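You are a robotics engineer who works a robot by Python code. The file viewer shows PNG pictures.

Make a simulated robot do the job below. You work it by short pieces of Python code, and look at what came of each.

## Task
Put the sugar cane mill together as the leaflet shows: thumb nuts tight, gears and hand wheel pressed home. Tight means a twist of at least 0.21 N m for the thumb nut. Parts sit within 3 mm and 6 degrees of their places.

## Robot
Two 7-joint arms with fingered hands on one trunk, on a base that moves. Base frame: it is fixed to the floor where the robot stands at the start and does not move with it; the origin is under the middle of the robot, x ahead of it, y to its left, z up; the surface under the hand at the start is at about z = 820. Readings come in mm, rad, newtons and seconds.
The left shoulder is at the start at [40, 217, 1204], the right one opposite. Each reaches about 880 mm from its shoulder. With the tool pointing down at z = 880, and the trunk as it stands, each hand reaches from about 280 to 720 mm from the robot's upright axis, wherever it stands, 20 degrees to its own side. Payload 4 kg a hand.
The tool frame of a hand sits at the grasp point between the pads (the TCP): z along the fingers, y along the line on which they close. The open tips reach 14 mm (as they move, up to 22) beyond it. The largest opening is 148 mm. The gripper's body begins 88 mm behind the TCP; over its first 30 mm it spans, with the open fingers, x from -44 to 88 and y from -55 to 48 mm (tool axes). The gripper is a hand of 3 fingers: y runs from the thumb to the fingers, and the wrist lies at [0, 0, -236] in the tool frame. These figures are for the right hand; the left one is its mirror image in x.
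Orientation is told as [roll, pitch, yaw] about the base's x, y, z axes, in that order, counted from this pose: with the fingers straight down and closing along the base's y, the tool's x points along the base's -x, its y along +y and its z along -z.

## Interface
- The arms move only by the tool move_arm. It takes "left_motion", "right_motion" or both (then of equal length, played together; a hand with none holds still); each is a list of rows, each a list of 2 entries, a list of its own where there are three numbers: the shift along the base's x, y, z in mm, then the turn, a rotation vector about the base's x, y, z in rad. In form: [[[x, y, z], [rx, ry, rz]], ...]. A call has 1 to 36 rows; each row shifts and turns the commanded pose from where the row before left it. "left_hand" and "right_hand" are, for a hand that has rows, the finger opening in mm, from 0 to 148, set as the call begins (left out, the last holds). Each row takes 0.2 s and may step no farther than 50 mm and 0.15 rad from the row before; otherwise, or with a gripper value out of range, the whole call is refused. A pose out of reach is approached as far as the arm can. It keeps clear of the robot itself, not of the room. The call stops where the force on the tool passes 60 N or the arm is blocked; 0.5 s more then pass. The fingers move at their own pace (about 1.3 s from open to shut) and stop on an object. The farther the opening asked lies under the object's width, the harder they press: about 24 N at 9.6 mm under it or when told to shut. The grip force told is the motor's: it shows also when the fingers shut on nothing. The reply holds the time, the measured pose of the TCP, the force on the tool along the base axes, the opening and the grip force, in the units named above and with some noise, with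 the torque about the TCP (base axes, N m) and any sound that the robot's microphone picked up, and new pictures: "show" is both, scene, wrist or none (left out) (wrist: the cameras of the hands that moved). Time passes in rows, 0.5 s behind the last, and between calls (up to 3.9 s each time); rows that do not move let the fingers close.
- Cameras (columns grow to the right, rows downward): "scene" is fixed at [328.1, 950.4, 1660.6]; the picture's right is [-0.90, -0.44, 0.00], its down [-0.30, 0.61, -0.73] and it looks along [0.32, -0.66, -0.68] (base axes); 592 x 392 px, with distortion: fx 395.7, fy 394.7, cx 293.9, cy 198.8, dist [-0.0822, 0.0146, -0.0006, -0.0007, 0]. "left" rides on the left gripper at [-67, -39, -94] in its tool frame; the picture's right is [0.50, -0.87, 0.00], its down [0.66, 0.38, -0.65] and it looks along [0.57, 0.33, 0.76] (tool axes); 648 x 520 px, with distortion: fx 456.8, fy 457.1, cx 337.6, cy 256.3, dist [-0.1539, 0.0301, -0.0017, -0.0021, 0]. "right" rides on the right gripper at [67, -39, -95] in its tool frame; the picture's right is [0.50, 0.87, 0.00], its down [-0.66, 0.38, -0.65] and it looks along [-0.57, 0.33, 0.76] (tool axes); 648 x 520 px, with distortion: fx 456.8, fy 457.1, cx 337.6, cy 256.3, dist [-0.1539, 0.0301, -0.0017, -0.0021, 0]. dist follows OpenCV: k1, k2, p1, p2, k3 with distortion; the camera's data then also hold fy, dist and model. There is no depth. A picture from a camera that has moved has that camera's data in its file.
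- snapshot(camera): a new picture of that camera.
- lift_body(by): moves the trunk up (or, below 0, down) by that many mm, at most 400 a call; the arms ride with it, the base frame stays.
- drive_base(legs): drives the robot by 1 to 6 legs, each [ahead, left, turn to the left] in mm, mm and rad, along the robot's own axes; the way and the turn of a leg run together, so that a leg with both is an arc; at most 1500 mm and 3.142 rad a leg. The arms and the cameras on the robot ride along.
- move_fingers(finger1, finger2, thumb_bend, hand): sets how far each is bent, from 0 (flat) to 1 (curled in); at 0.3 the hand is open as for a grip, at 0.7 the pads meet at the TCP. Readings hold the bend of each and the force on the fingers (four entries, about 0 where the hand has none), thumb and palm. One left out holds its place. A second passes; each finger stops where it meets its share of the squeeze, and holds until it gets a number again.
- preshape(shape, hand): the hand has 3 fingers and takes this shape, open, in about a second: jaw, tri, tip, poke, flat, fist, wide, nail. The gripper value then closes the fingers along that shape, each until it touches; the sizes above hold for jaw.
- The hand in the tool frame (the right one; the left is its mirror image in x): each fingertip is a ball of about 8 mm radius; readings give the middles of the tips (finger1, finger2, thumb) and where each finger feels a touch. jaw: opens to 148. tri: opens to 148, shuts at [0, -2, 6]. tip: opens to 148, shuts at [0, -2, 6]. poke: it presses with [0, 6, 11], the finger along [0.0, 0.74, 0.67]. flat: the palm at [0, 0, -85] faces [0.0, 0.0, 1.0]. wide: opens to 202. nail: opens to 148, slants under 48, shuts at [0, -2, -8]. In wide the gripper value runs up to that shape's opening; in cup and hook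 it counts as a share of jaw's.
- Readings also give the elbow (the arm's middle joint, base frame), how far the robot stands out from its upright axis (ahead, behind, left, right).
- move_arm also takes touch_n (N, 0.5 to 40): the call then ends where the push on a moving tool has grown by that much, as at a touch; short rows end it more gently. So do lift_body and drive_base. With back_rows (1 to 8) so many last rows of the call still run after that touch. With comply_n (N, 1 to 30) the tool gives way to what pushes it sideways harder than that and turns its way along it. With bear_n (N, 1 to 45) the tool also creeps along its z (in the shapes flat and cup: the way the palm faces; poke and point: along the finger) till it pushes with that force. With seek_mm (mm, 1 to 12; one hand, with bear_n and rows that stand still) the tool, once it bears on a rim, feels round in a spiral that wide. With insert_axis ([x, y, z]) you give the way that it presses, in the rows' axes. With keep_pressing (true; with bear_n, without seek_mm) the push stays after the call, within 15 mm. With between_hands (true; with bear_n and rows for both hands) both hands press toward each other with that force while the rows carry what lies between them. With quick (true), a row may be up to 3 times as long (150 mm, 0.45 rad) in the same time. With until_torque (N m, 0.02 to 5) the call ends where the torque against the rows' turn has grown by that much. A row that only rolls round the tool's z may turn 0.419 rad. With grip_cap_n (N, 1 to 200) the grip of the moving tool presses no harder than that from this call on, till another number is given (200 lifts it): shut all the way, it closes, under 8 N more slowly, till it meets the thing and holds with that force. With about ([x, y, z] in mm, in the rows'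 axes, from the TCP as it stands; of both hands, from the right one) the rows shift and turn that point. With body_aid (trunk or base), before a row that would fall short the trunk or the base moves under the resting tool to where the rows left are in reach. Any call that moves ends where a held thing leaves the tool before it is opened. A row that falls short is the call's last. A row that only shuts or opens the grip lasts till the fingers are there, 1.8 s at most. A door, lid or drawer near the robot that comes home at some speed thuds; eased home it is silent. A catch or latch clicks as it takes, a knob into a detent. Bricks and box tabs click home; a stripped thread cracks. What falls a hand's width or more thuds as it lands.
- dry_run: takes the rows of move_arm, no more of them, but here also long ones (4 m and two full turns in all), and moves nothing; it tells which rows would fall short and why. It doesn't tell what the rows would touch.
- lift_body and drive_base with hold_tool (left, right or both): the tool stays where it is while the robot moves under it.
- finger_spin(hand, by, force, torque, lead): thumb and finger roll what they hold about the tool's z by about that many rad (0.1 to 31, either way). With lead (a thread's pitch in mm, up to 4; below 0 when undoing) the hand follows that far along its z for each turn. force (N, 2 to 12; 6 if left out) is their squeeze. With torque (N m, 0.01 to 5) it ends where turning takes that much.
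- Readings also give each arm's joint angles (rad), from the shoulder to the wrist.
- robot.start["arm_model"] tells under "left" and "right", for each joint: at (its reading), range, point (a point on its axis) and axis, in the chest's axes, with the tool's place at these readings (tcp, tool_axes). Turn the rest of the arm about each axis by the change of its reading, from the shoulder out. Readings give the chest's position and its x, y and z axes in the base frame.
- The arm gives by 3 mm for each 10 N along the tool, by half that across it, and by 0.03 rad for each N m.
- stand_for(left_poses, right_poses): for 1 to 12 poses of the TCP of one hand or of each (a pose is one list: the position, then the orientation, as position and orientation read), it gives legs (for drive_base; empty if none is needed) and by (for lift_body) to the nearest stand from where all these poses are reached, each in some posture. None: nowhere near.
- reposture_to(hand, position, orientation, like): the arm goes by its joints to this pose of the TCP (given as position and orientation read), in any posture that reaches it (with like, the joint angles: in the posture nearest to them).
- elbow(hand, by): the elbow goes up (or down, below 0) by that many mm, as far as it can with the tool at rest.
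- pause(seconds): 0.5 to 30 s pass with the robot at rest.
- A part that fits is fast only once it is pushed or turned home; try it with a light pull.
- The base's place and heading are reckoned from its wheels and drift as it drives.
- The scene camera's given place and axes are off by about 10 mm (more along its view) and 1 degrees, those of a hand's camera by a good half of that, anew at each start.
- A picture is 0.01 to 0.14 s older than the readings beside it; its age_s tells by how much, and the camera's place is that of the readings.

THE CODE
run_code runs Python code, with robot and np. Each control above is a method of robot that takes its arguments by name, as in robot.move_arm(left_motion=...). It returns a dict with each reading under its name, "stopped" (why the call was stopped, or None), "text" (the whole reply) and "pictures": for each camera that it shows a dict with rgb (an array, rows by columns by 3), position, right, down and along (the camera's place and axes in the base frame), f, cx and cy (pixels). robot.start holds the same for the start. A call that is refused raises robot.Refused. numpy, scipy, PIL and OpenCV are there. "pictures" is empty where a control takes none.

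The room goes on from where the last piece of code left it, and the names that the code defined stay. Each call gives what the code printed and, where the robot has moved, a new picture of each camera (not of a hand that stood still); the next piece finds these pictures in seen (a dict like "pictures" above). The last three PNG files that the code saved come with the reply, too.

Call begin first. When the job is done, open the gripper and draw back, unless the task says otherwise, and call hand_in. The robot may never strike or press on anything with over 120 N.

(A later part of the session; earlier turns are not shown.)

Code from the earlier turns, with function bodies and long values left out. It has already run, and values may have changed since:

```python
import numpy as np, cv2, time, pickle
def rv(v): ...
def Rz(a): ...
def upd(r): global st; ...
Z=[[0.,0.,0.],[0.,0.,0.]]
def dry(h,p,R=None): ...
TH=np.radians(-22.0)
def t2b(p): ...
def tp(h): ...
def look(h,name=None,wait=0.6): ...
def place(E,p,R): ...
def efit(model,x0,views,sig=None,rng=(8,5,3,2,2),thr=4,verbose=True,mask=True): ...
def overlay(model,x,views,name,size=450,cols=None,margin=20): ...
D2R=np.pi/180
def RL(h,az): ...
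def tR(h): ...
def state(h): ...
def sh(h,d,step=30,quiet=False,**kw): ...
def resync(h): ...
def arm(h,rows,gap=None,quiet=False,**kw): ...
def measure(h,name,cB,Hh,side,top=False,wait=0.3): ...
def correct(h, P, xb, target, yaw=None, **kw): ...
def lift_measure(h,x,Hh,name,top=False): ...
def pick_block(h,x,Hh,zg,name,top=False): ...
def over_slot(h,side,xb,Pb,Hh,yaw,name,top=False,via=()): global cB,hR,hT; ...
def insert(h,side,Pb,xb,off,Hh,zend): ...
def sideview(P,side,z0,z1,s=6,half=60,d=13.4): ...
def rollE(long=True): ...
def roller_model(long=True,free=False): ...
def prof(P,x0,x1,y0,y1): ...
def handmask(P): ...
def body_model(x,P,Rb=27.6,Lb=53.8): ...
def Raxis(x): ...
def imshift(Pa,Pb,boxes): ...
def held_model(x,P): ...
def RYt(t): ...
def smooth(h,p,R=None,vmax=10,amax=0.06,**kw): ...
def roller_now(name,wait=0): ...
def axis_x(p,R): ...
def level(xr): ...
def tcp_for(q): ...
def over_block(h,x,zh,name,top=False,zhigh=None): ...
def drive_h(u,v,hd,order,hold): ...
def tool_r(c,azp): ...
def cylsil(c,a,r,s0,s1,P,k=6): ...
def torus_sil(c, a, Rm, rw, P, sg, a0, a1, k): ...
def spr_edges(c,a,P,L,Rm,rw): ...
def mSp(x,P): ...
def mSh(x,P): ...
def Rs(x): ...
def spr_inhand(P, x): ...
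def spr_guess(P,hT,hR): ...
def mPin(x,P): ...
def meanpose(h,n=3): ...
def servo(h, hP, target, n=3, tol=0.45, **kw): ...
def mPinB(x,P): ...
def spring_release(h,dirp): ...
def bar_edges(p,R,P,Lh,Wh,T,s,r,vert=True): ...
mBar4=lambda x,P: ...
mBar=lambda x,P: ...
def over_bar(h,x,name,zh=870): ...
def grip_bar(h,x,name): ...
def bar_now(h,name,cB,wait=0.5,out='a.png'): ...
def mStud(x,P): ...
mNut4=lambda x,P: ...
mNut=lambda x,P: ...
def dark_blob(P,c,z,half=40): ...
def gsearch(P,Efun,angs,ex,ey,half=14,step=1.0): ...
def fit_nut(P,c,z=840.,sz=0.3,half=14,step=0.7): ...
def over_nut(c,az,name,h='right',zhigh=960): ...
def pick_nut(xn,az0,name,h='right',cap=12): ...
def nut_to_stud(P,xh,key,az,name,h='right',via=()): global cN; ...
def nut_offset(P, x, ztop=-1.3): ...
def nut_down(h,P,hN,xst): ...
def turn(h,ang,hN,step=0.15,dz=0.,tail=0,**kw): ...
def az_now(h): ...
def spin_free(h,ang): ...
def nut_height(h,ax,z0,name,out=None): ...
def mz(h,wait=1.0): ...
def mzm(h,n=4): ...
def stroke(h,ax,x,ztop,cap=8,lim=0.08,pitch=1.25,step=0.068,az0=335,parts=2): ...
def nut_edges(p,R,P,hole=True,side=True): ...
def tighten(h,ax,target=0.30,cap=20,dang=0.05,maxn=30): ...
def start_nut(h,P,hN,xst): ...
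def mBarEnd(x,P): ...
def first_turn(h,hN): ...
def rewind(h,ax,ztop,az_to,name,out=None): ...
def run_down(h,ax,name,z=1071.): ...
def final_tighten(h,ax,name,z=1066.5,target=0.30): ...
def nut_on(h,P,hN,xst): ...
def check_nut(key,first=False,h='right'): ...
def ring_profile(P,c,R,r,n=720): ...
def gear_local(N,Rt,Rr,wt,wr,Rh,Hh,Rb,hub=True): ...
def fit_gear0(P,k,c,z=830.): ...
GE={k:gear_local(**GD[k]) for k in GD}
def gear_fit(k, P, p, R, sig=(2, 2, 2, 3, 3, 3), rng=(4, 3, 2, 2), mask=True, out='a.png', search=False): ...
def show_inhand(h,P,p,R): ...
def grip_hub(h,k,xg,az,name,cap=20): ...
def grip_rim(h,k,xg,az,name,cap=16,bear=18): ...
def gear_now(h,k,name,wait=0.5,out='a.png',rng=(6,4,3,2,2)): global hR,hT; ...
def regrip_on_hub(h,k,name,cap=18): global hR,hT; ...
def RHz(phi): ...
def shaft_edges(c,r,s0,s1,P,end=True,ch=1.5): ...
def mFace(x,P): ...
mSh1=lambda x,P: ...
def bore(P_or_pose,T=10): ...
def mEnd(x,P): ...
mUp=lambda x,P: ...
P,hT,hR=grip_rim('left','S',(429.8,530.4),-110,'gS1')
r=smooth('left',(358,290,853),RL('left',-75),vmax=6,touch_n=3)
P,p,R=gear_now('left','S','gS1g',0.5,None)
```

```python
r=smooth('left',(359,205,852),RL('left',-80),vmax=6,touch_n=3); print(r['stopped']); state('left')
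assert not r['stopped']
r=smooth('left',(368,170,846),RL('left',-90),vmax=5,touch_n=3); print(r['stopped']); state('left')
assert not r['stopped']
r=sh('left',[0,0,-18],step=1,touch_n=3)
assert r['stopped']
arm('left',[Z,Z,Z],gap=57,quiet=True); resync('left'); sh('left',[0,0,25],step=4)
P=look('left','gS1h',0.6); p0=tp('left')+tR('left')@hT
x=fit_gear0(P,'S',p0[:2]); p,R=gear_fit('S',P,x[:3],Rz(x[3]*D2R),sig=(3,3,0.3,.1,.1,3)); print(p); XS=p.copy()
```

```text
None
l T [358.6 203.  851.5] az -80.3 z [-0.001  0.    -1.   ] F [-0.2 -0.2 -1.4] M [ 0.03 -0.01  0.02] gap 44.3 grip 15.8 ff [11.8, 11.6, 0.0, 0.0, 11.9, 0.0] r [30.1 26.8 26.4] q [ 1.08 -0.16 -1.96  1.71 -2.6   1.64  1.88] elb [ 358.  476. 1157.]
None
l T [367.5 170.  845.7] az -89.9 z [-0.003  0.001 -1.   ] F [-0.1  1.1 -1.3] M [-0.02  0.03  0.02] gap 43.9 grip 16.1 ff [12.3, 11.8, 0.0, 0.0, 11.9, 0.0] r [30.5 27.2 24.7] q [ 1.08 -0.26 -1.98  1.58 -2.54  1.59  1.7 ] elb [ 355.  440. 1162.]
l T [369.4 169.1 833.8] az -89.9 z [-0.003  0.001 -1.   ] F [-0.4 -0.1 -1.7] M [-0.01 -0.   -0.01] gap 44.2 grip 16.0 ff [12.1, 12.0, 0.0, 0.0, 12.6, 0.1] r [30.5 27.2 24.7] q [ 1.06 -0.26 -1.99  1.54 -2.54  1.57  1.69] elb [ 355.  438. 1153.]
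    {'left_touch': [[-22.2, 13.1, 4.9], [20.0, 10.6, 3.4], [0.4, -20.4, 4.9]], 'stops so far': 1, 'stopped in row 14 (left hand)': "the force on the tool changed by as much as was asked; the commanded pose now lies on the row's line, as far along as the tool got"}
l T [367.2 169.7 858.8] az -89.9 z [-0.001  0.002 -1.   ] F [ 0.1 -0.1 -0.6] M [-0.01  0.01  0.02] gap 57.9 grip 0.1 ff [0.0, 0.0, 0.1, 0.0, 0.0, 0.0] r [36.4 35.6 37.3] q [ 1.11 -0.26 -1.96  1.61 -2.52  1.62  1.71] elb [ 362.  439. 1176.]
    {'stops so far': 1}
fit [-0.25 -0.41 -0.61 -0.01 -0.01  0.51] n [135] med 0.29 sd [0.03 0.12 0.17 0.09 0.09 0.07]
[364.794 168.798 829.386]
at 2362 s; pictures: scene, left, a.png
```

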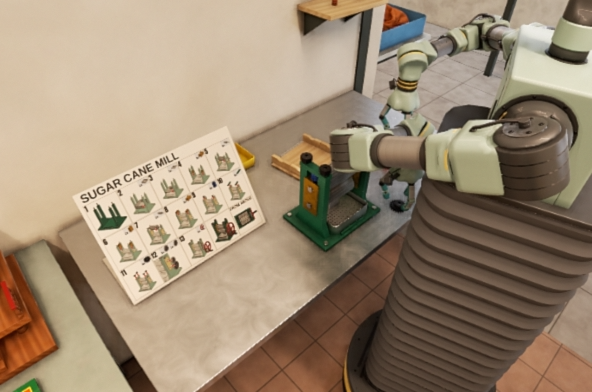

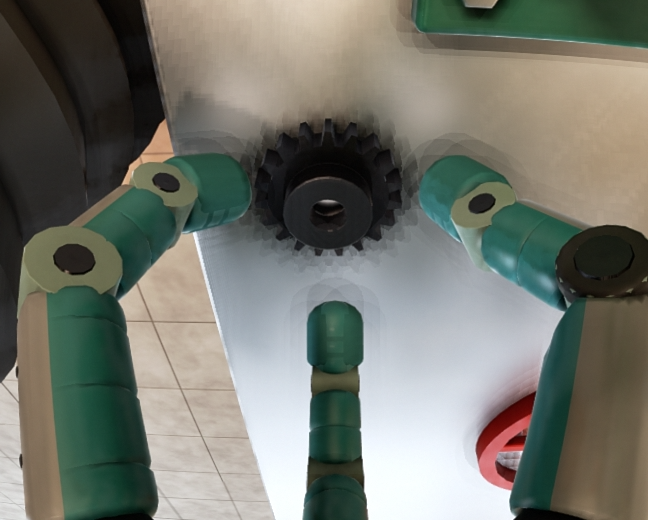

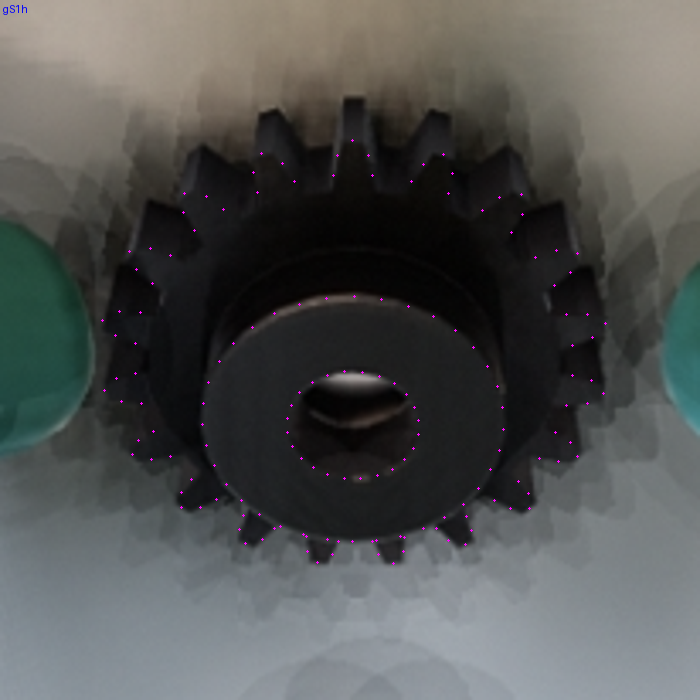

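```python
smooth('left',(357,215,890),RL('left',-80),vmax=10)
smooth('left',(352,330,900),RL('left',-70),vmax=15)
smooth('left',(350,520,920),RL('left',-80),vmax=20)
smooth('left',(370,600,960),RL('left',-90),vmax=20)
state('left')
smooth('right',(380,130,920),RL('right',170),vmax=18); 
smooth('right',(365,169,885),RL('right',180),vmax=12); state('right')
P=look('right','gS2',0.6)
```

```text
l T [370.3 600.7 962.1] az -90.2 z [-0.003 -0.001 -1.   ] F [ 0.4  0.4 -0.5] M [-0.04  0.    0.  ] gap 57.9 grip 0.0 ff [0.0, 0.0, 0.0, 0.1, 0.0, 0.0] r [36.4 35.6 37.3] q [ 1.52  0.87 -2.    2.07 -2.24  1.4   1.04] elb [ 185.  785. 1311.]
r T [365.2 168.7 886.8] az -180.0 z [ 0.001 -0.    -1.   ] F [-0.1  0.6 -0.3] M [0.03 0.   0.01] gap 34.9 grip 0.0 ff [0.0, 0.0, 0.1, 0.0, 0.0, 0.1] r [25.4 25.9 26. ] q [ 1.06  0.7  -1.92  2.39 -2.87  1.73  0.58] elb [ 497.  -69. 1181.]
at 2379 s; pictures: scene, right, left
```

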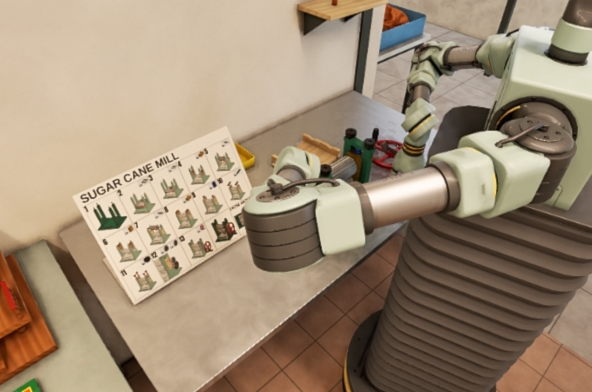

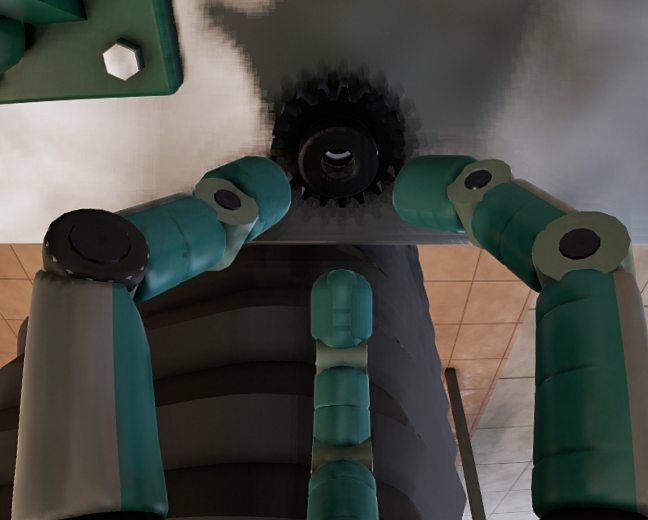

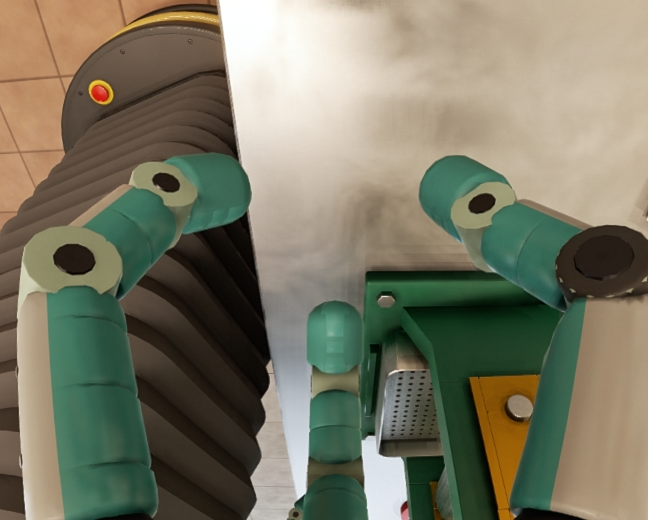

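```python
P,hT,hR=grip_rim('right','S',(364.8,168.8),155,'gS2')
sh('right',[0,0,6],step=1.5)
P,p,R=gear_now('right','S','gS2d',1.5); print(p)
```

```text
fit [ 0.45 -0.24  0.51  0.08  0.03  0.51] n [132] med 0.27 sd [0.09 0.05 0.17 0.09 0.09 0.08]
[365.252 169.057 830.511]
r T [365.6 170.4 837. ] az 154.9 z [ 0.001  0.001 -1.   ] F [ 0.4 -0.   0.2] M [ 0.01  0.04 -0.01] gap 58.7 grip 0.1 ff [0.0, 0.0, 0.0, 0.0, 0.1, 0.0] r [37.2 37.3 37.1] q [ 1.1   0.63 -2.12  2.25 -2.87  1.49  1.18] elb [ 498.  -48. 1182.]
    {'stops so far': 1, 'stopped in row 18 (right hand)': "the force on the tool changed by as much as was asked; the commanded pose now lies on the row's line, as far along as the tool got"}
r T [364.5 170.2 835.7] az 154.8 z [-0.004 -0.005 -1.   ] F [ 0.4 -2.3 20.1] M [-0.36  0.24  0.06] gap 57.8 grip 0.1 ff [11.8, 7.8, 0.0, 0.0, 0.1, 0.0] r [38.  36.1 37.1] q [ 1.1   0.63 -2.11  2.24 -2.85  1.49  1.17] elb [ 504.  -50. 1177.]
r T [366.3 173.1 834.3] az 154.9 z [ 0.003  0.002 -1.   ] F [ 0.4 -0.1 15.6] M [ 0.04 -0.05 -0.01] gap 44.6 grip 16.2 ff [15.9, 18.4, 0.1, 0.0, 18.7, 0.0] r [30.4 27.1 27. ] q [ 1.09  0.63 -2.11  2.24 -2.87  1.49  1.18] elb [ 501.  -48. 1177.]
[[26.0, 15.7, 3.8], [-23.3, 13.9, 5.2], [-0.3, -27.0, 5.2]]
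fit [ 0.09  0.05  0.2   0.28  0.12 -0.11] n [112] med 0.28 sd [0.12 0.05 0.16 0.15 0.14 0.09]
  in tool [3.29 1.59 3.48] axis [ 0.005 -0.004 -1.   ] [[26.0, 15.7, 3.8], [-23.3, 13.9, 5.2], [-0.3, -27.0, 5.2]] [16.4, 19.3, 0.0, 0.1, 19.6, 0.1]
r T [363.1 170.5 835.2] az 154.9 z [-0.001  0.002 -1.   ] F [ 1.1 -0.3 -0.5] M [0.01 0.01 0.01] gap 43.4 grip 16.7 ff [11.4, 13.5, 0.1, 0.1, 13.8, 0.1] r [30.8 27.3 27. ] q [ 1.1   0.63 -2.13  2.25 -2.87  1.48  1.19] elb [ 500.  -48. 1184.]
    {'right_touch': [[20.7, 12.4, 5.4], [-19.5, 11.3, 4.6], [-0.1, -21.9, 5.2]], 'stops so far': 1}
fit [ 0.58  0.56 -0.18  0.02 -0.12 -1.36] n [116] med 0.28 sd [0.13 0.05 0.16 0.15 0.15 0.09]
  in tool [3.17 0.79 3.66] axis [ 0.004 -0.002 -1.   ] [[26.4, 15.2, 4.3], [-24.1, 12.9, 4.8], [-0.3, -27.0, 5.2]] [11.5, 13.6, 0.1, 0.0, 14.0, 0.1]
r T [366.1 169.9 841.5] az 154.9 z [-0.001  0.002 -1.   ] F [ 0.2 -0.7 -0.9] M [-0.02  0.    0.  ] gap 43.4 grip 15.7 ff [11.7, 13.6, 0.1, 0.0, 14.1, 0.0] r [30.5 27.3 27. ] q [ 1.12  0.63 -2.12  2.27 -2.86  1.5   1.19] elb [ 503.  -47. 1187.]
    {'right_touch': [[22.0, 12.1, 4.9], [-18.7, 11.4, 4.9], [-1.0, -22.2, 4.6]], 'stops so far': 1}
fit [-0.55  0.86  0.43  0.38  0.33  0.52] n [121] med 0.26 sd [0.12 0.05 0.16 0.15 0.15 0.09]
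  in tool [2.15 0.75 3.23] axis [ 0.012 -0.005 -1.   ] [[26.4, 15.2, 4.3], [-24.1, 12.9, 4.8], [-0.3, -27.0, 5.2]] [11.3, 13.2, 0.0, 0.0, 14.4, 0.1]
[366.83  167.431 838.169]
at 2397 s; pictures: scene, right, b.png, a.png
```

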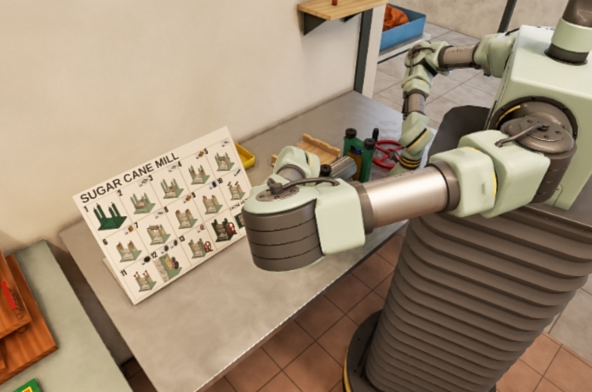

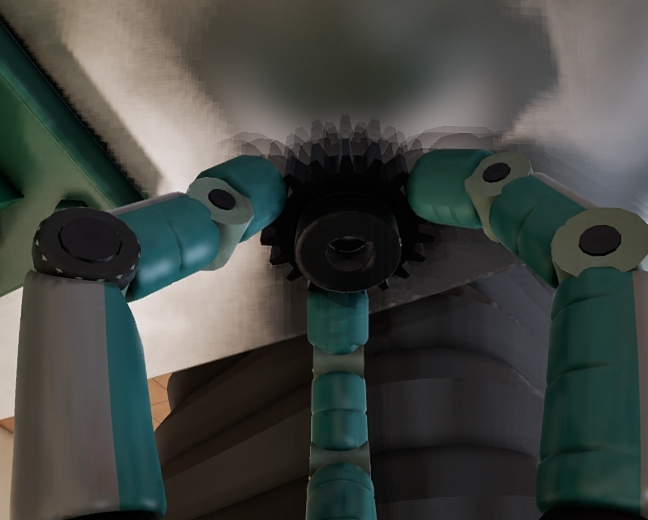

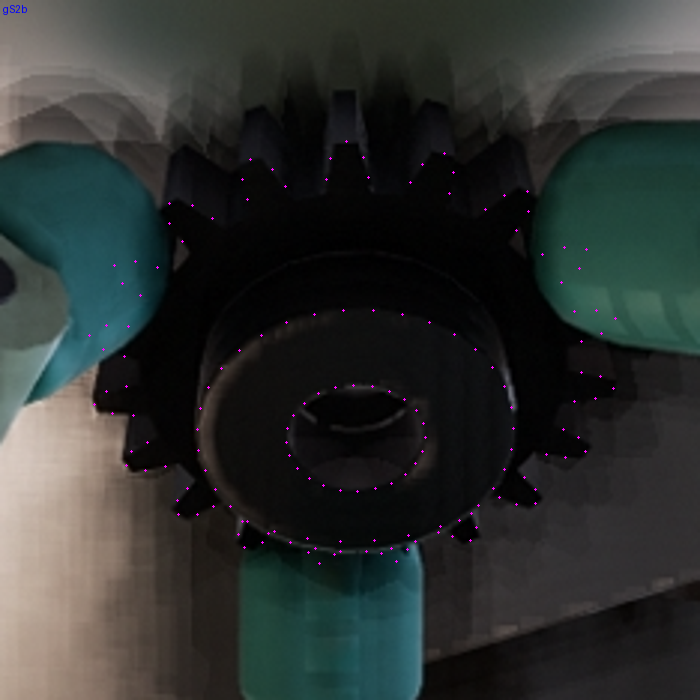

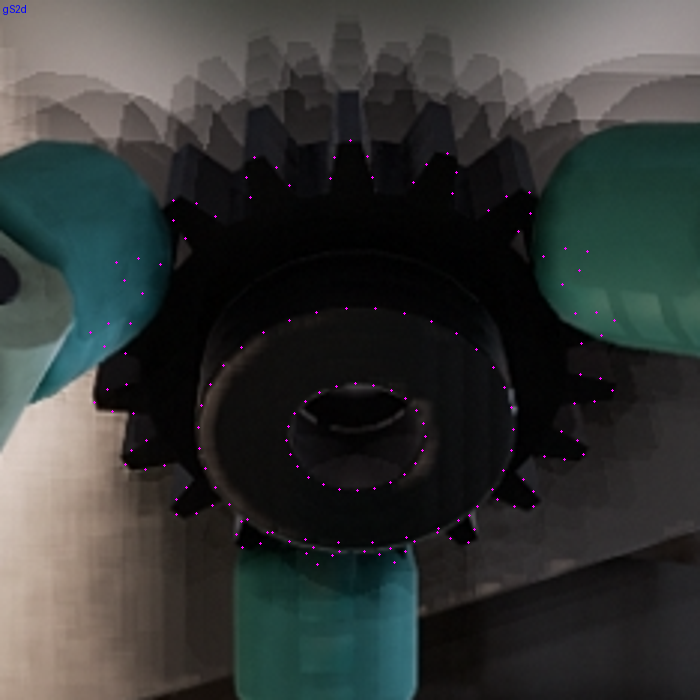

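```python
smooth('right',(420,100,856),vmax=6)
smooth('right',(500,15,864),RL('right',165),vmax=7)
smooth('right',(546,-24,863),RL('right',170),vmax=5)
state('right')
P,p,R=gear_now('right','S','gS2e',0.6); print(p)
```

```text
r T [545.5 -24.8 863.5] az 169.9 z [ 0.001  0.001 -1.   ] F [-0.5 -0.4 -1.9] M [-0.01 -0.04  0.  ] gap 42.5 grip 15.7 ff [11.0, 13.7, 0.0, 0.0, 14.7, 0.0] r [29.1 26.7 27. ] q [ 1.36  1.17 -2.14  1.87 -2.23  1.03  0.07] elb [ 443. -210. 1286.]
fit [ 0.47 -0.08 -0.68  0.66 -0.33  0.1 ] n [118] med 0.46 sd [0.13 0.03 0.16 0.16 0.16 0.09]
  in tool [2.56 0.51 3.91] axis [ 0.021  0.004 -1.   ] [[25.1, 14.7, 5.1], [-23.8, 12.1, 4.8], [-0.3, -27.0, 5.2]] [10.9, 13.8, 0.1, 0.1, 14.8, 0.0]
[547.435 -27.02  859.699]
at 2411 s; pictures: scene, right, a.png
```

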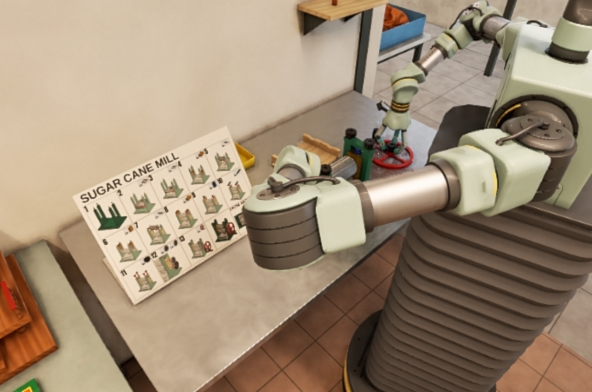

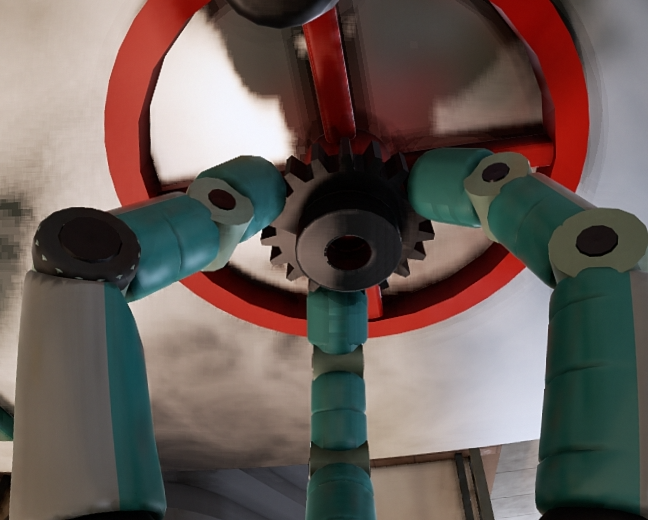

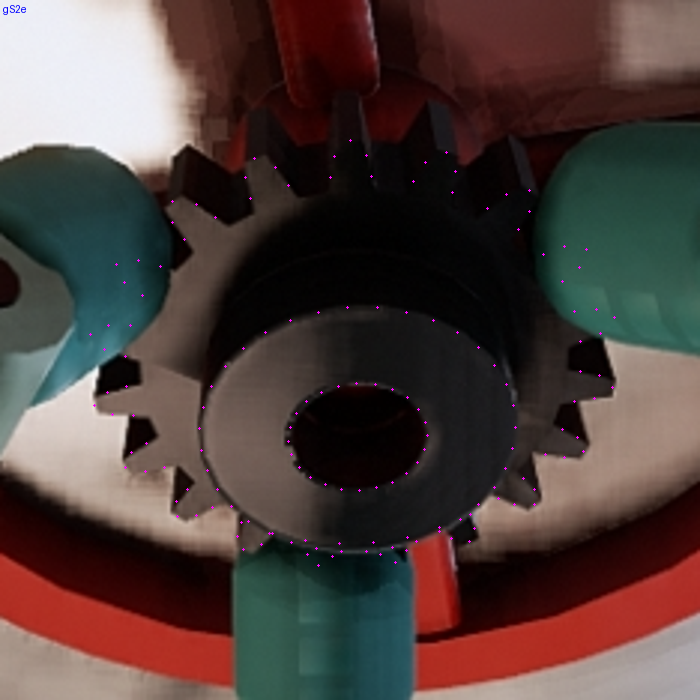

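```python
P,p,R=regrip_on_hub('right','S','gS3'); print(p); state('right')
```

```text
r T [546.5 -23.4 856.9] az 169.9 z [ 0.001  0.001 -1.   ] F [-1.  -0.2 -1.1] M [0.03 0.   0.02] gap 43.3 grip 16.0 ff [11.1, 13.8, 0.1, 0.1, 15.3, 0.0] r [29.1 26.7 27. ] q [ 1.34  1.16 -2.14  1.86 -2.23  1.02  0.08] elb [ 444. -205. 1281.]
    {'right_touch': [[22.5, 12.3, 4.6], [-19.1, 10.3, 4.8], [-0.3, -22.0, 4.7]], 'stops so far': 1, 'stopped in row 10 (right hand)': "the force on the tool changed by as much as was asked; the commanded pose now lies on the row's line, as far along as the tool got"}
fit [-0.22 -0.28 -0.74 -1.15 -0.27 -0.43] n [148] med 0.26 sd [0.12 0.03 0.14 0.14 0.14 0.08]
  in tool [2.56 0.86 4.64] axis [ 0.001  0.002 -1.   ] [[32.4, 18.0, 5.9], [-30.7, 17.9, 5.3], [0.0, -36.1, 6.1]] [0.0, 0.0, 0.0, 0.0, 0.0, 0.1]
[548.195 -25.484 852.963]
r T [548.1 -24.9 851.9] az 169.9 z [ 0.002 -0.001 -1.   ] F [-0.5 -0.4 -0.5] M [ 0.02 -0.01  0.02] gap 43.5 grip 17.9 ff [14.6, 15.0, 0.0, 0.0, 15.4, 0.0] r [27.5 27.4 27.2] q [ 1.33  1.15 -2.13  1.84 -2.22  1.    0.07] elb [ 447. -206. 1279.]
fit [-0.47  0.   -0.41 -0.17  0.13  0.12] n [118] med 0.27 sd [0.13 0.03 0.15 0.14 0.14 0.09]
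  in tool [ 0.89 -0.05 -0.65] axis [-0.001 -0.002 -1.   ] [[23.8, 13.8, 5.6], [-23.6, 14.0, 5.7], [0.4, -27.2, 5.8]] [14.6, 15.0, 0.0, 0.0, 15.4, 0.0]
r T [549.9 -25.3 860. ] az 169.9 z [ 0.002 -0.001 -1.   ] F [ 0.6 -0.5 -1.5] M [ 0.03 -0.03  0.  ] gap 43.5 grip 18.1 ff [14.7, 15.0, 0.0, 0.1, 15.5, 0.0] r [27.5 27.4 27.2] q [ 1.35  1.16 -2.13  1.86 -2.22  1.03  0.06] elb [ 444. -207. 1285.]
    {'right_touch': [[19.8, 11.0, 5.5], [-19.3, 12.3, 5.0], [0.2, -23.4, 5.6]], 'stops so far': 1}
fit [-1.05  1.17 -0.09 -0.    0.04 -0.61] n [120] med 0.31 sd [0.14 0.03 0.16 0.15 0.15 0.09]
  in tool [-0.67 -0.27 -0.56] axis [-0.001 -0.002 -1.   ] [[23.8, 13.8, 5.6], [-24.7, 14.9, 5.7], [0.4, -27.2, 5.8]] [14.3, 15.7, 0.1, 0.0, 16.3, 0.0]
[549.507 -24.741 860.66 ]
r T [549.8 -25.4 860.1] az 169.9 z [ 0.002 -0.001 -1.   ] F [ 0.   1.  -0.4] M [-0.05  0.02 -0.01] gap 43.5 grip 17.9 ff [14.3, 15.7, 0.1, 0.0, 16.3, 0.0] r [27.5 28.8 27.2] q [ 1.35  1.16 -2.13  1.86 -2.22  1.03  0.06] elb [ 446. -206. 1285.]
at 2423 s; pictures: scene, b.png, a.png
```

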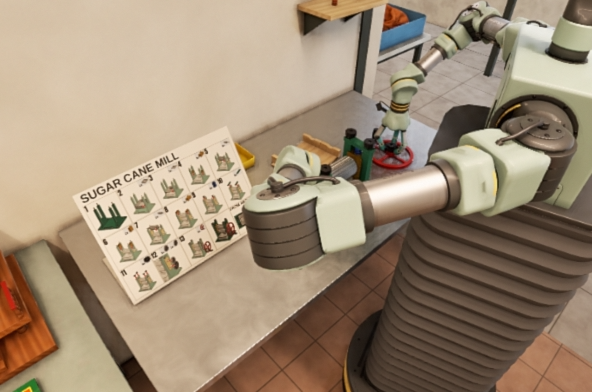

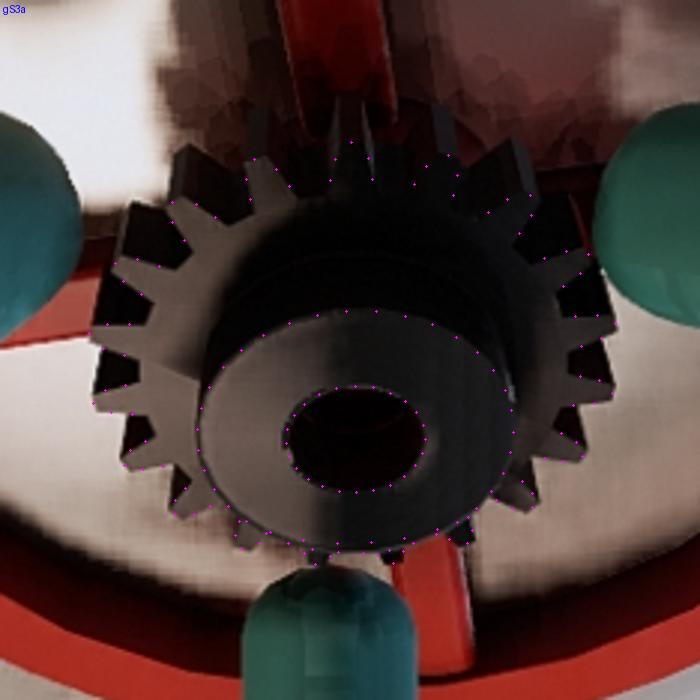

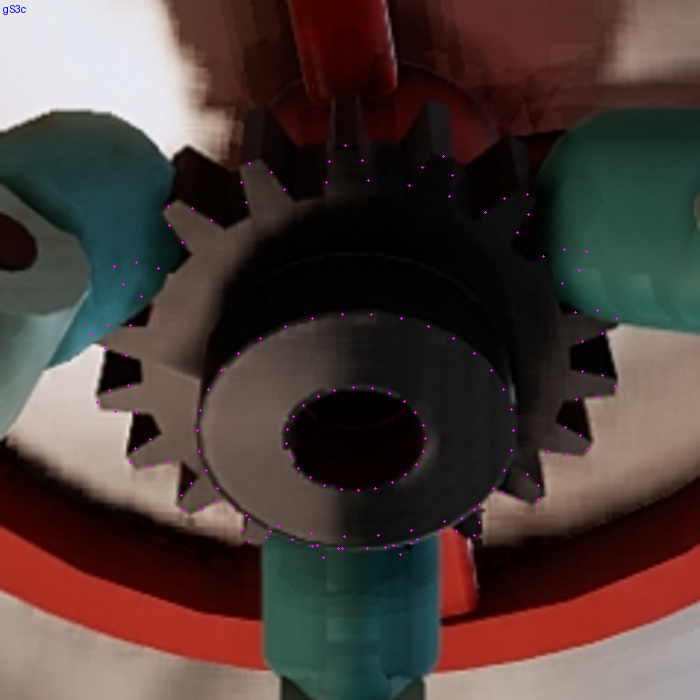

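```python
smooth('right',(535,0,935),vmax=8)
smooth('right',(500,70,985),RL('right',150),vmax=10,amax=0.06)
Rh=Rz(TH)@RHz(60)
print(dry('right',t2b(np.array([480,110,984.])),Rh)['text'][:300])
smooth('right',(480,110,984),Rh,vmax=10,amax=0.07)
state('right')
P,p,R=gear_now('right','S','gS4',0.8); print(p)
```

```text
every row is in reach
right fingertips at the last pose, as now bent (base frame): [[510.0, -85.0, 971.0], [466.0, -67.0, 971.0], [488.0, -76.0, 1013.0]]
r T [480.3 110.6 984. ] az -180.0 z [ 0.     1.    -0.002] F [-0.   0.3 -0.9] M [ 0.01 -0.02  0.  ] gap 43.5 grip 17.8 ff [15.5, 14.8, 0.1, 0.0, 15.3, 0.1] r [27.2 27.7 27.2] q [ 0.98  1.22 -2.13  1.66 -2.22 -1.28  0.57] elb [ 406. -234. 1238.]
fit [ 0.89  1.15  0.76  2.84  0.1  -1.19] n [88] med 0.55 sd [0.16 0.21 0.1  0.23 0.22 0.14]
  in tool [ 0.23 -1.03  0.59] axis [ 0.046  0.013 -0.999] [[23.8, 13.2, 5.4], [-24.7, 13.1, 5.4], [0.4, -27.2, 5.8]] [14.9, 15.5, 0.1, 0.1, 15.7, 0.0]
[479.862 109.825 987.031]
at 2438 s; pictures: scene, right, a.png
```

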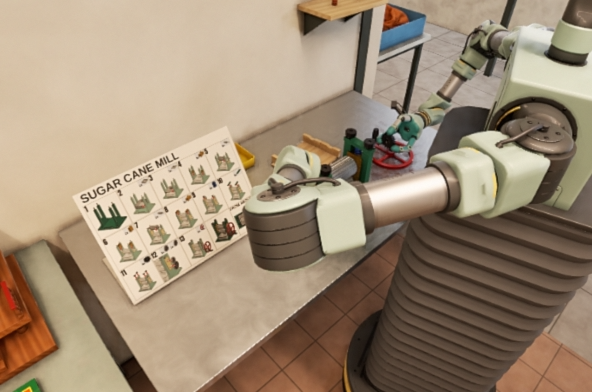

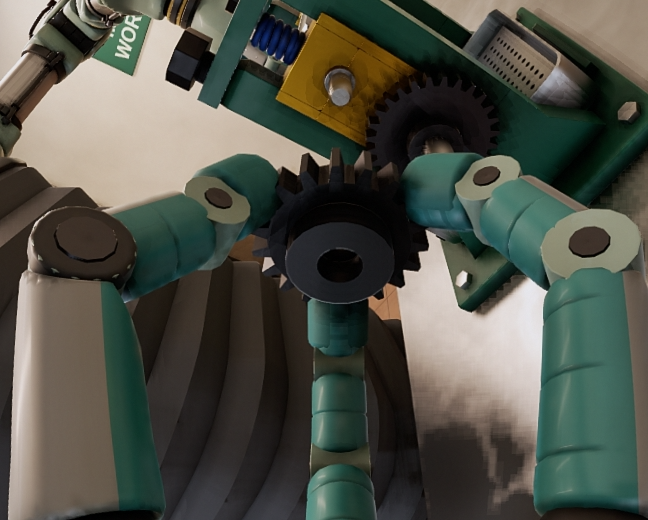

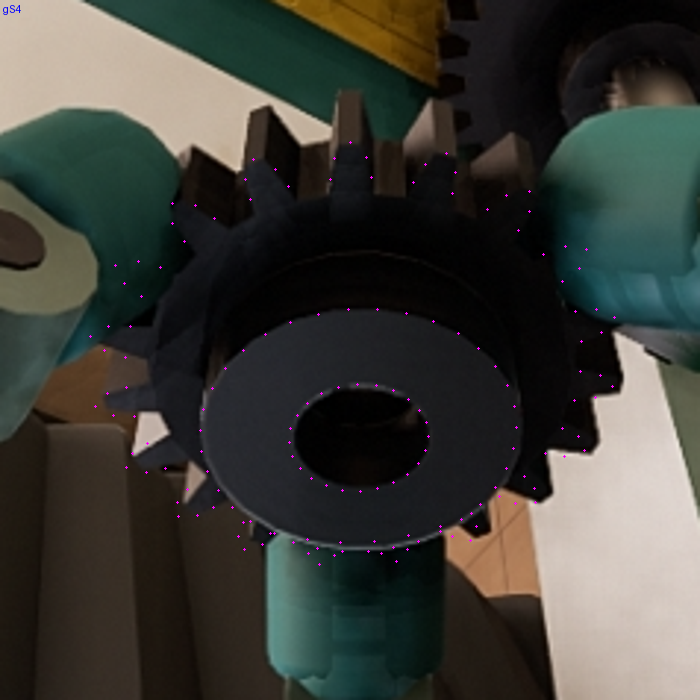

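```python
for i in range(3):
    p,R=gear_fit('S',P,p,R,sig=(3,3,3,6,6,4),rng=(8,6,4,3,2),out='b.png'); hT,hR=show_inhand(P['name'] and 'right',P,p,R)
P2,p2,R2=gear_now('right','S','gS4b',2.0); print(p2)
```

```text
fit [ 0.28  0.55 -0.62 -2.7   0.62  1.9 ] n [114] med 0.49 sd [0.13 0.18 0.08 0.17 0.17 0.1 ]
  in tool [ 0.51 -0.41  1.14] axis [ 0.005 -0.013 -1.   ] [[23.8, 13.2, 5.4], [-24.7, 13.1, 5.4], [0.4, -27.2, 5.8]] [14.9, 15.5, 0.1, 0.1, 15.7, 0.0]
fit [-0.06  0.09 -0.04 -0.02  0.06  0.02] n [112] med 0.45 sd [0.13 0.18 0.08 0.17 0.17 0.1 ]
  in tool [ 0.44 -0.37  1.23] axis [ 0.005 -0.014 -1.   ] [[23.8, 13.2, 5.4], [-24.7, 13.1, 5.4], [0.4, -27.2, 5.8]] [14.9, 15.5, 0.1, 0.1, 15.7, 0.0]
fit [ 0.01  0.01 -0.01 -0.04 -0.01  0.02] n [111] med 0.45 sd [0.13 0.18 0.08 0.17 0.17 0.1 ]
  in tool [ 0.45 -0.36  1.24] axis [ 0.005 -0.014 -1.   ] [[23.8, 13.2, 5.4], [-24.7, 13.1, 5.4], [0.4, -27.2, 5.8]] [14.9, 15.5, 0.1, 0.1, 15.7, 0.0]
fit [ 0.03 -0.11 -0.    0.13 -0.   -0.13] n [113] med 0.46 sd [0.13 0.18 0.08 0.16 0.16 0.1 ]
  in tool [ 0.49 -0.36  1.13] axis [ 0.007 -0.014 -1.   ] [[23.8, 13.2, 5.4], [-24.7, 13.1, 5.4], [0.4, -27.2, 5.8]] [14.9, 15.4, 0.0, 0.1, 15.8, 0.0]
[480.028 110.326 986.358]
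at 2440 s; pictures: scene, b.png, a.png
```

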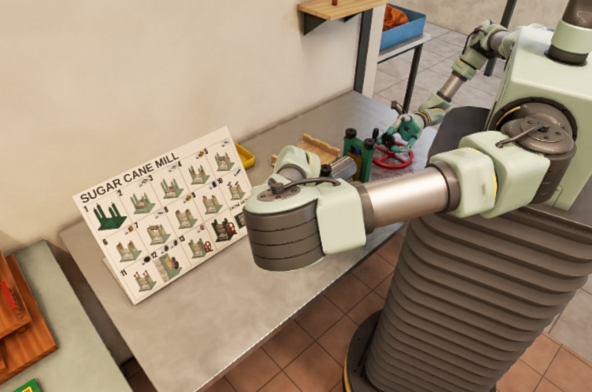

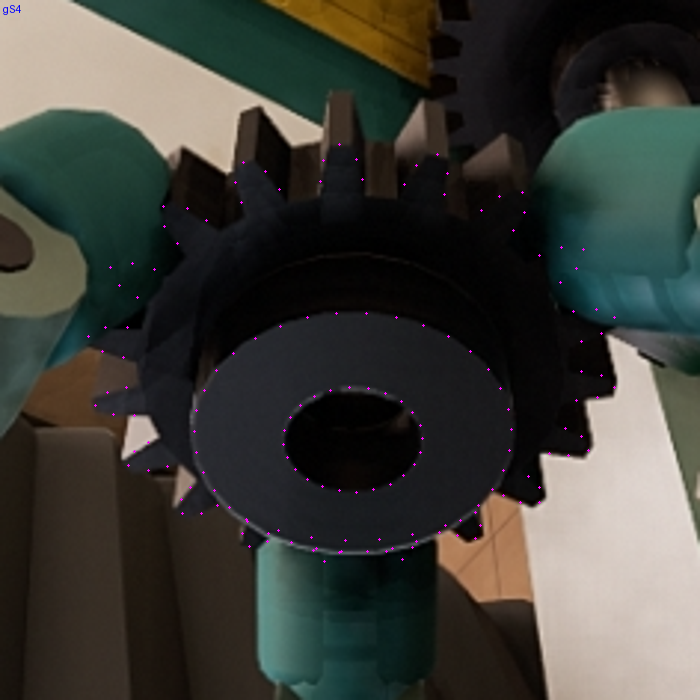

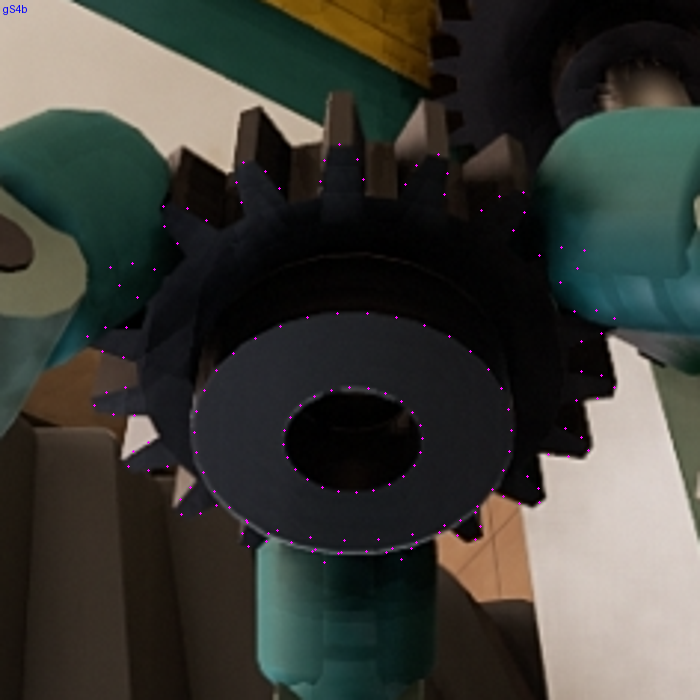

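```python
def mUp(x,P): return shaft_edges(np.array(x[:3]),6.0,1.5,17,P)
def meas(P,x0=(480.0,226,983.4),out=('a.png','b.png')):
    x=efit(mUp,np.array(x0),[P],sig=(3,0.7,3),rng=(8,5,3,2,2),mask=False)
    overlay(mUp,x,[P],out[0],600,margin=25)
    return x
xu=meas(P2)
RG=np.array([[1,0,0],[0,0,1.],[0,-1,0]]).T  # placeholder
RG=np.array([[1,0,0],[0,0,1.],[0,-1,0]]).T
print(RG,np.linalg.det(RG))
s,dd,a=gsearch(P2,lambda a:place(GE['L'],np.array([480.3,236,924.8]),RG@Rz(a*D2R)),np.arange(0,360/28,0.75),RG[:,0],RG[:,1],4,0.5)
pL,RLg=gear_fit('L',P2,np.array([480.3,236,924.8])+dd,RG@Rz(a*D2R),sig=(2,0.7,2,.3,.3,3),out='b.png')
print(xu,pL,a,np.degrees(np.arctan2(RLg[2,0],RLg[0,0])))
```

```text
fit [479.58 226.41 984.16] n [35] med 0.49 sd [0.24 0.67 0.16]
[[ 1.  0.  0.]
 [ 0.  0. -1.]
 [ 0.  1.  0.]] 1.0
fit [-0.24 -0.71  0.22 -0.14 -0.06 -0.11] n [131] med 0.3 sd [0.12 0.39 0.19 0.22 0.21 0.11]
[479.582 226.405 984.164] [480.556 235.294 925.515] 2.25 2.1377580173928337
at 2440 s; pictures: a.png, b.png
```

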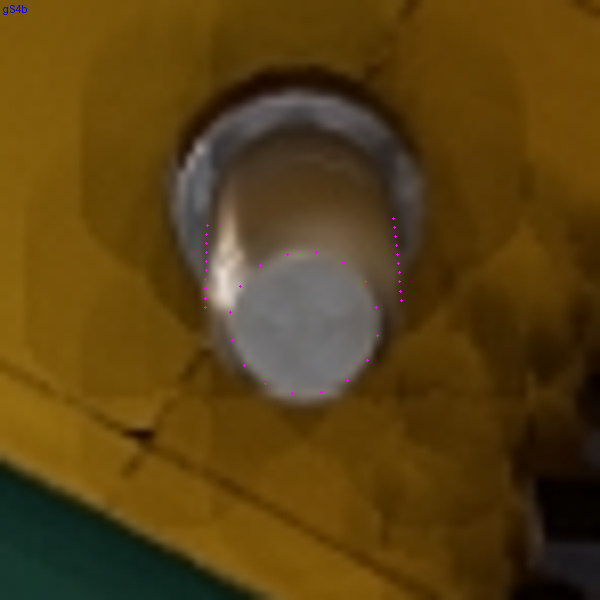

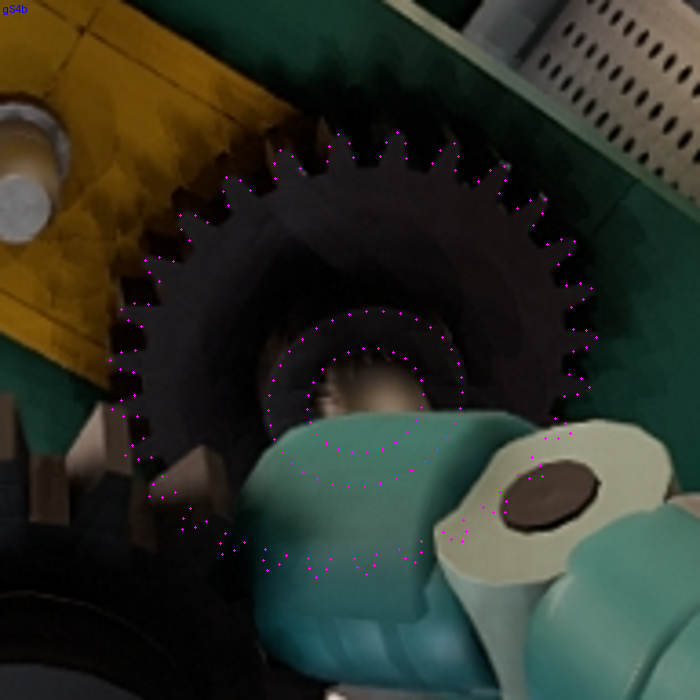

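```python
def phase(R): return np.degrees(np.arctan2(R[2,0],R[0,0]))
pitch=360/19
want=270-np.degrees((phase(RLg)+7*360/28-90)*D2R*35/23.75)+pitch/2
d=(want-phase(R2)+pitch/2)%pitch-pitch/2
print(phase(R2),want,d)
# turn about -v by d (CCW seen from -v), and square the gear's axis
Rn=rv(np.array([0,-1.,0])*d*D2R)@R2
ax=Rn[:,2]; w=np.cross(ax,[0,-1.,0]); print('tilt',np.degrees(w)); Rn=rv(w)@Rn
Rt_=Rn@hR.T
RS=Rz(TH)@Rt_
smooth('right',(480,140,984),RS,vmax=6,amax=0.04); state('right')
P,p,R=gear_now('right','S','gS5',0.8,'b.png'); xu2=meas(P); print(p,R[:,2],phase(R)%pitch,want%pitch,xu2, P['tp'])
```

```text
70.92832923105266 276.32330397436846 -3.0260778882631456
tilt [ 0.859  0.    -0.42 ]
r T [480.6 139.9 986.4] az 179.2 z [0.007 1.    0.015] F [-0.6 -0.3 -2.2] M [0.   0.   0.02] gap 43.6 grip 17.9 ff [15.8, 15.6, 0.0, 0.0, 15.4, 0.1] r [27.2 27.8 27.2] q [ 0.97  1.17 -2.11  1.69 -2.19 -1.22  0.56] elb [ 413. -221. 1223.]
fit [-0.4  -0.35 -0.18  0.04 -0.21  0.53] n [115] med 0.47 sd [0.13 0.18 0.07 0.16 0.16 0.1 ]
  in tool [ 0.1  -0.17  0.77] axis [ 0.006 -0.01  -1.   ] [[23.8, 13.2, 5.4], [-24.2, 13.6, 4.7], [0.4, -27.2, 5.8]] [15.7, 15.6, 0.1, 0.0, 15.3, 0.0]
fit [480.57 226.61 984.22] n [35] med 0.48 sd [0.26 0.65 0.16]
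[480.837 140.732 986.371] [-0.    -1.    -0.006] 11.355202092341102 11.060146079631636 [480.57  226.611 984.216] [480.721 139.961 986.2  ]
at 2443 s; pictures: scene, right, b.png, a.png
```

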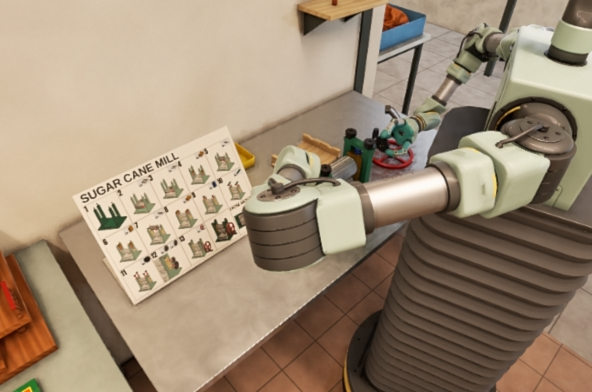

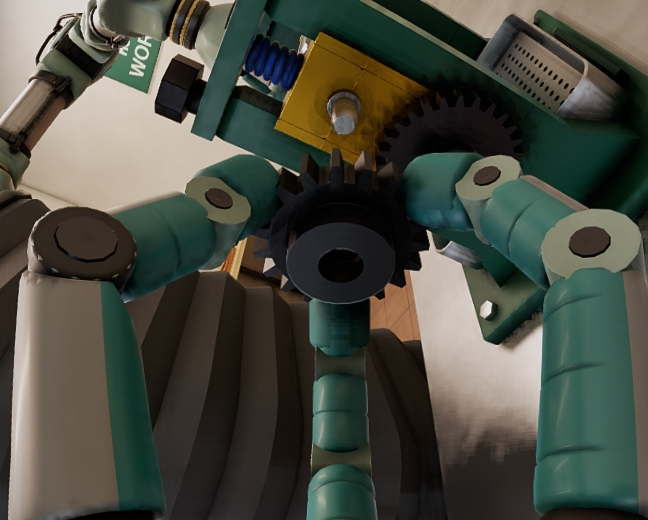

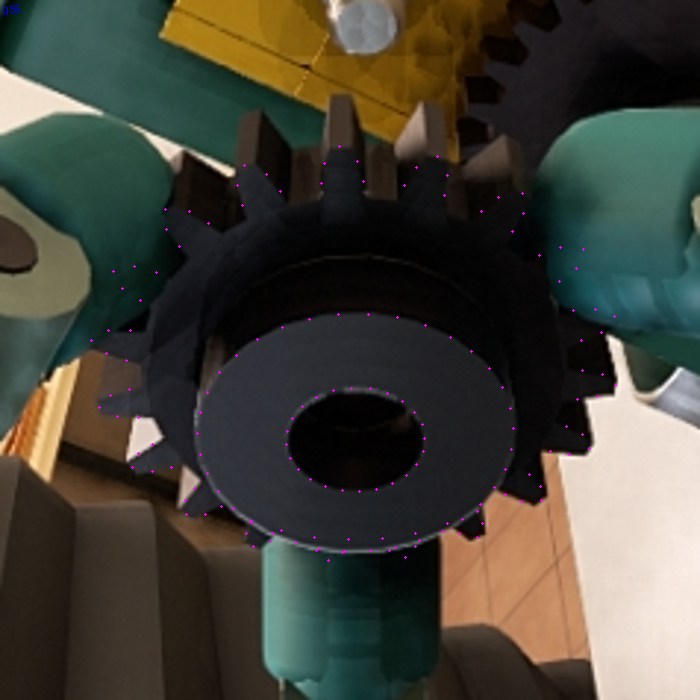

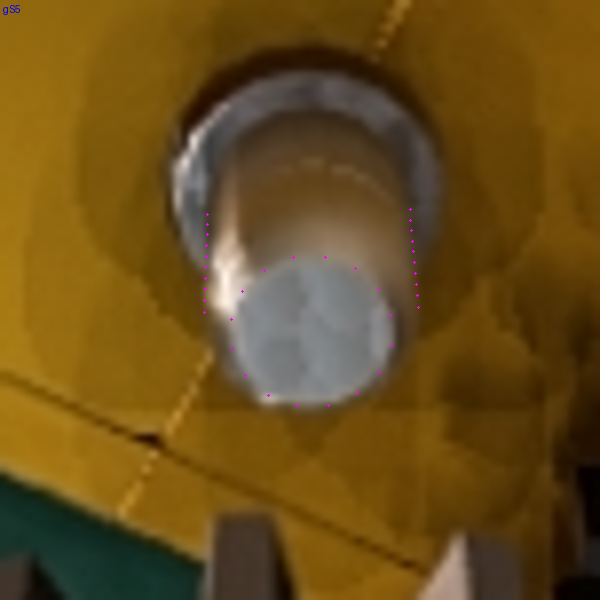

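```python
tgt=np.array([480.2,221.3,984.1])
b=bore((p,R)); dd=tgt-b; print(b,dd)
smooth('right',tp('right')+dd+[0,-3,0],vmax=5)
for i in range(2):
    upd(robot.pause(seconds=0.5)); pm,Rm=meanpose('right',3); b=bore((pm,Rm)); print(b)
    dd=tgt-b; sh('right',[0.7*dd[0],dd[1]*0.8,0.7*dd[2]],step=1.5,quiet=True)
P,p,R=gear_now('right','S','gS6',0.6); pm,Rm=meanpose('right',3); print(bore((pm,Rm)),p,R[:,2]); state('right')
```

```text
[480.909 129.959 986.322] [-0.709 91.341 -2.222]
[479.514 230.2   985.895]
[480.077 230.335 985.849]
fit [ 1.26 -3.31  0.61 -0.23  1.57  0.56] n [116] med 0.51 sd [0.13 0.17 0.07 0.16 0.17 0.09]
  in tool [ 1.34 -0.9  -2.52] axis [ 0.011 -0.037 -0.999] [[23.5, 12.2, 4.1], [-24.2, 14.2, 5.1], [-0.3, -27.5, 5.5]] [17.4, 16.6, 0.1, 0.1, 15.3, 0.0]
[479.884 224.002 983.89 ] [479.903 213.948 984.083] [ 0.007 -1.     0.019]
r T [478.6 216.6 983.3] az 179.2 z [0.006 1.    0.017] F [-0.   0.3 -0.9] M [-0.02 -0.03  0.01] gap 44.5 grip 18.5 ff [17.1, 16.8, 0.1, 0.0, 15.6, 0.0] r [26.5 27.6 27.5] q [ 0.95  1.05 -2.04  1.76 -2.14 -1.01  0.4 ] elb [ 436. -185. 1203.]
at 2457 s; pictures: scene, right, a.png
```

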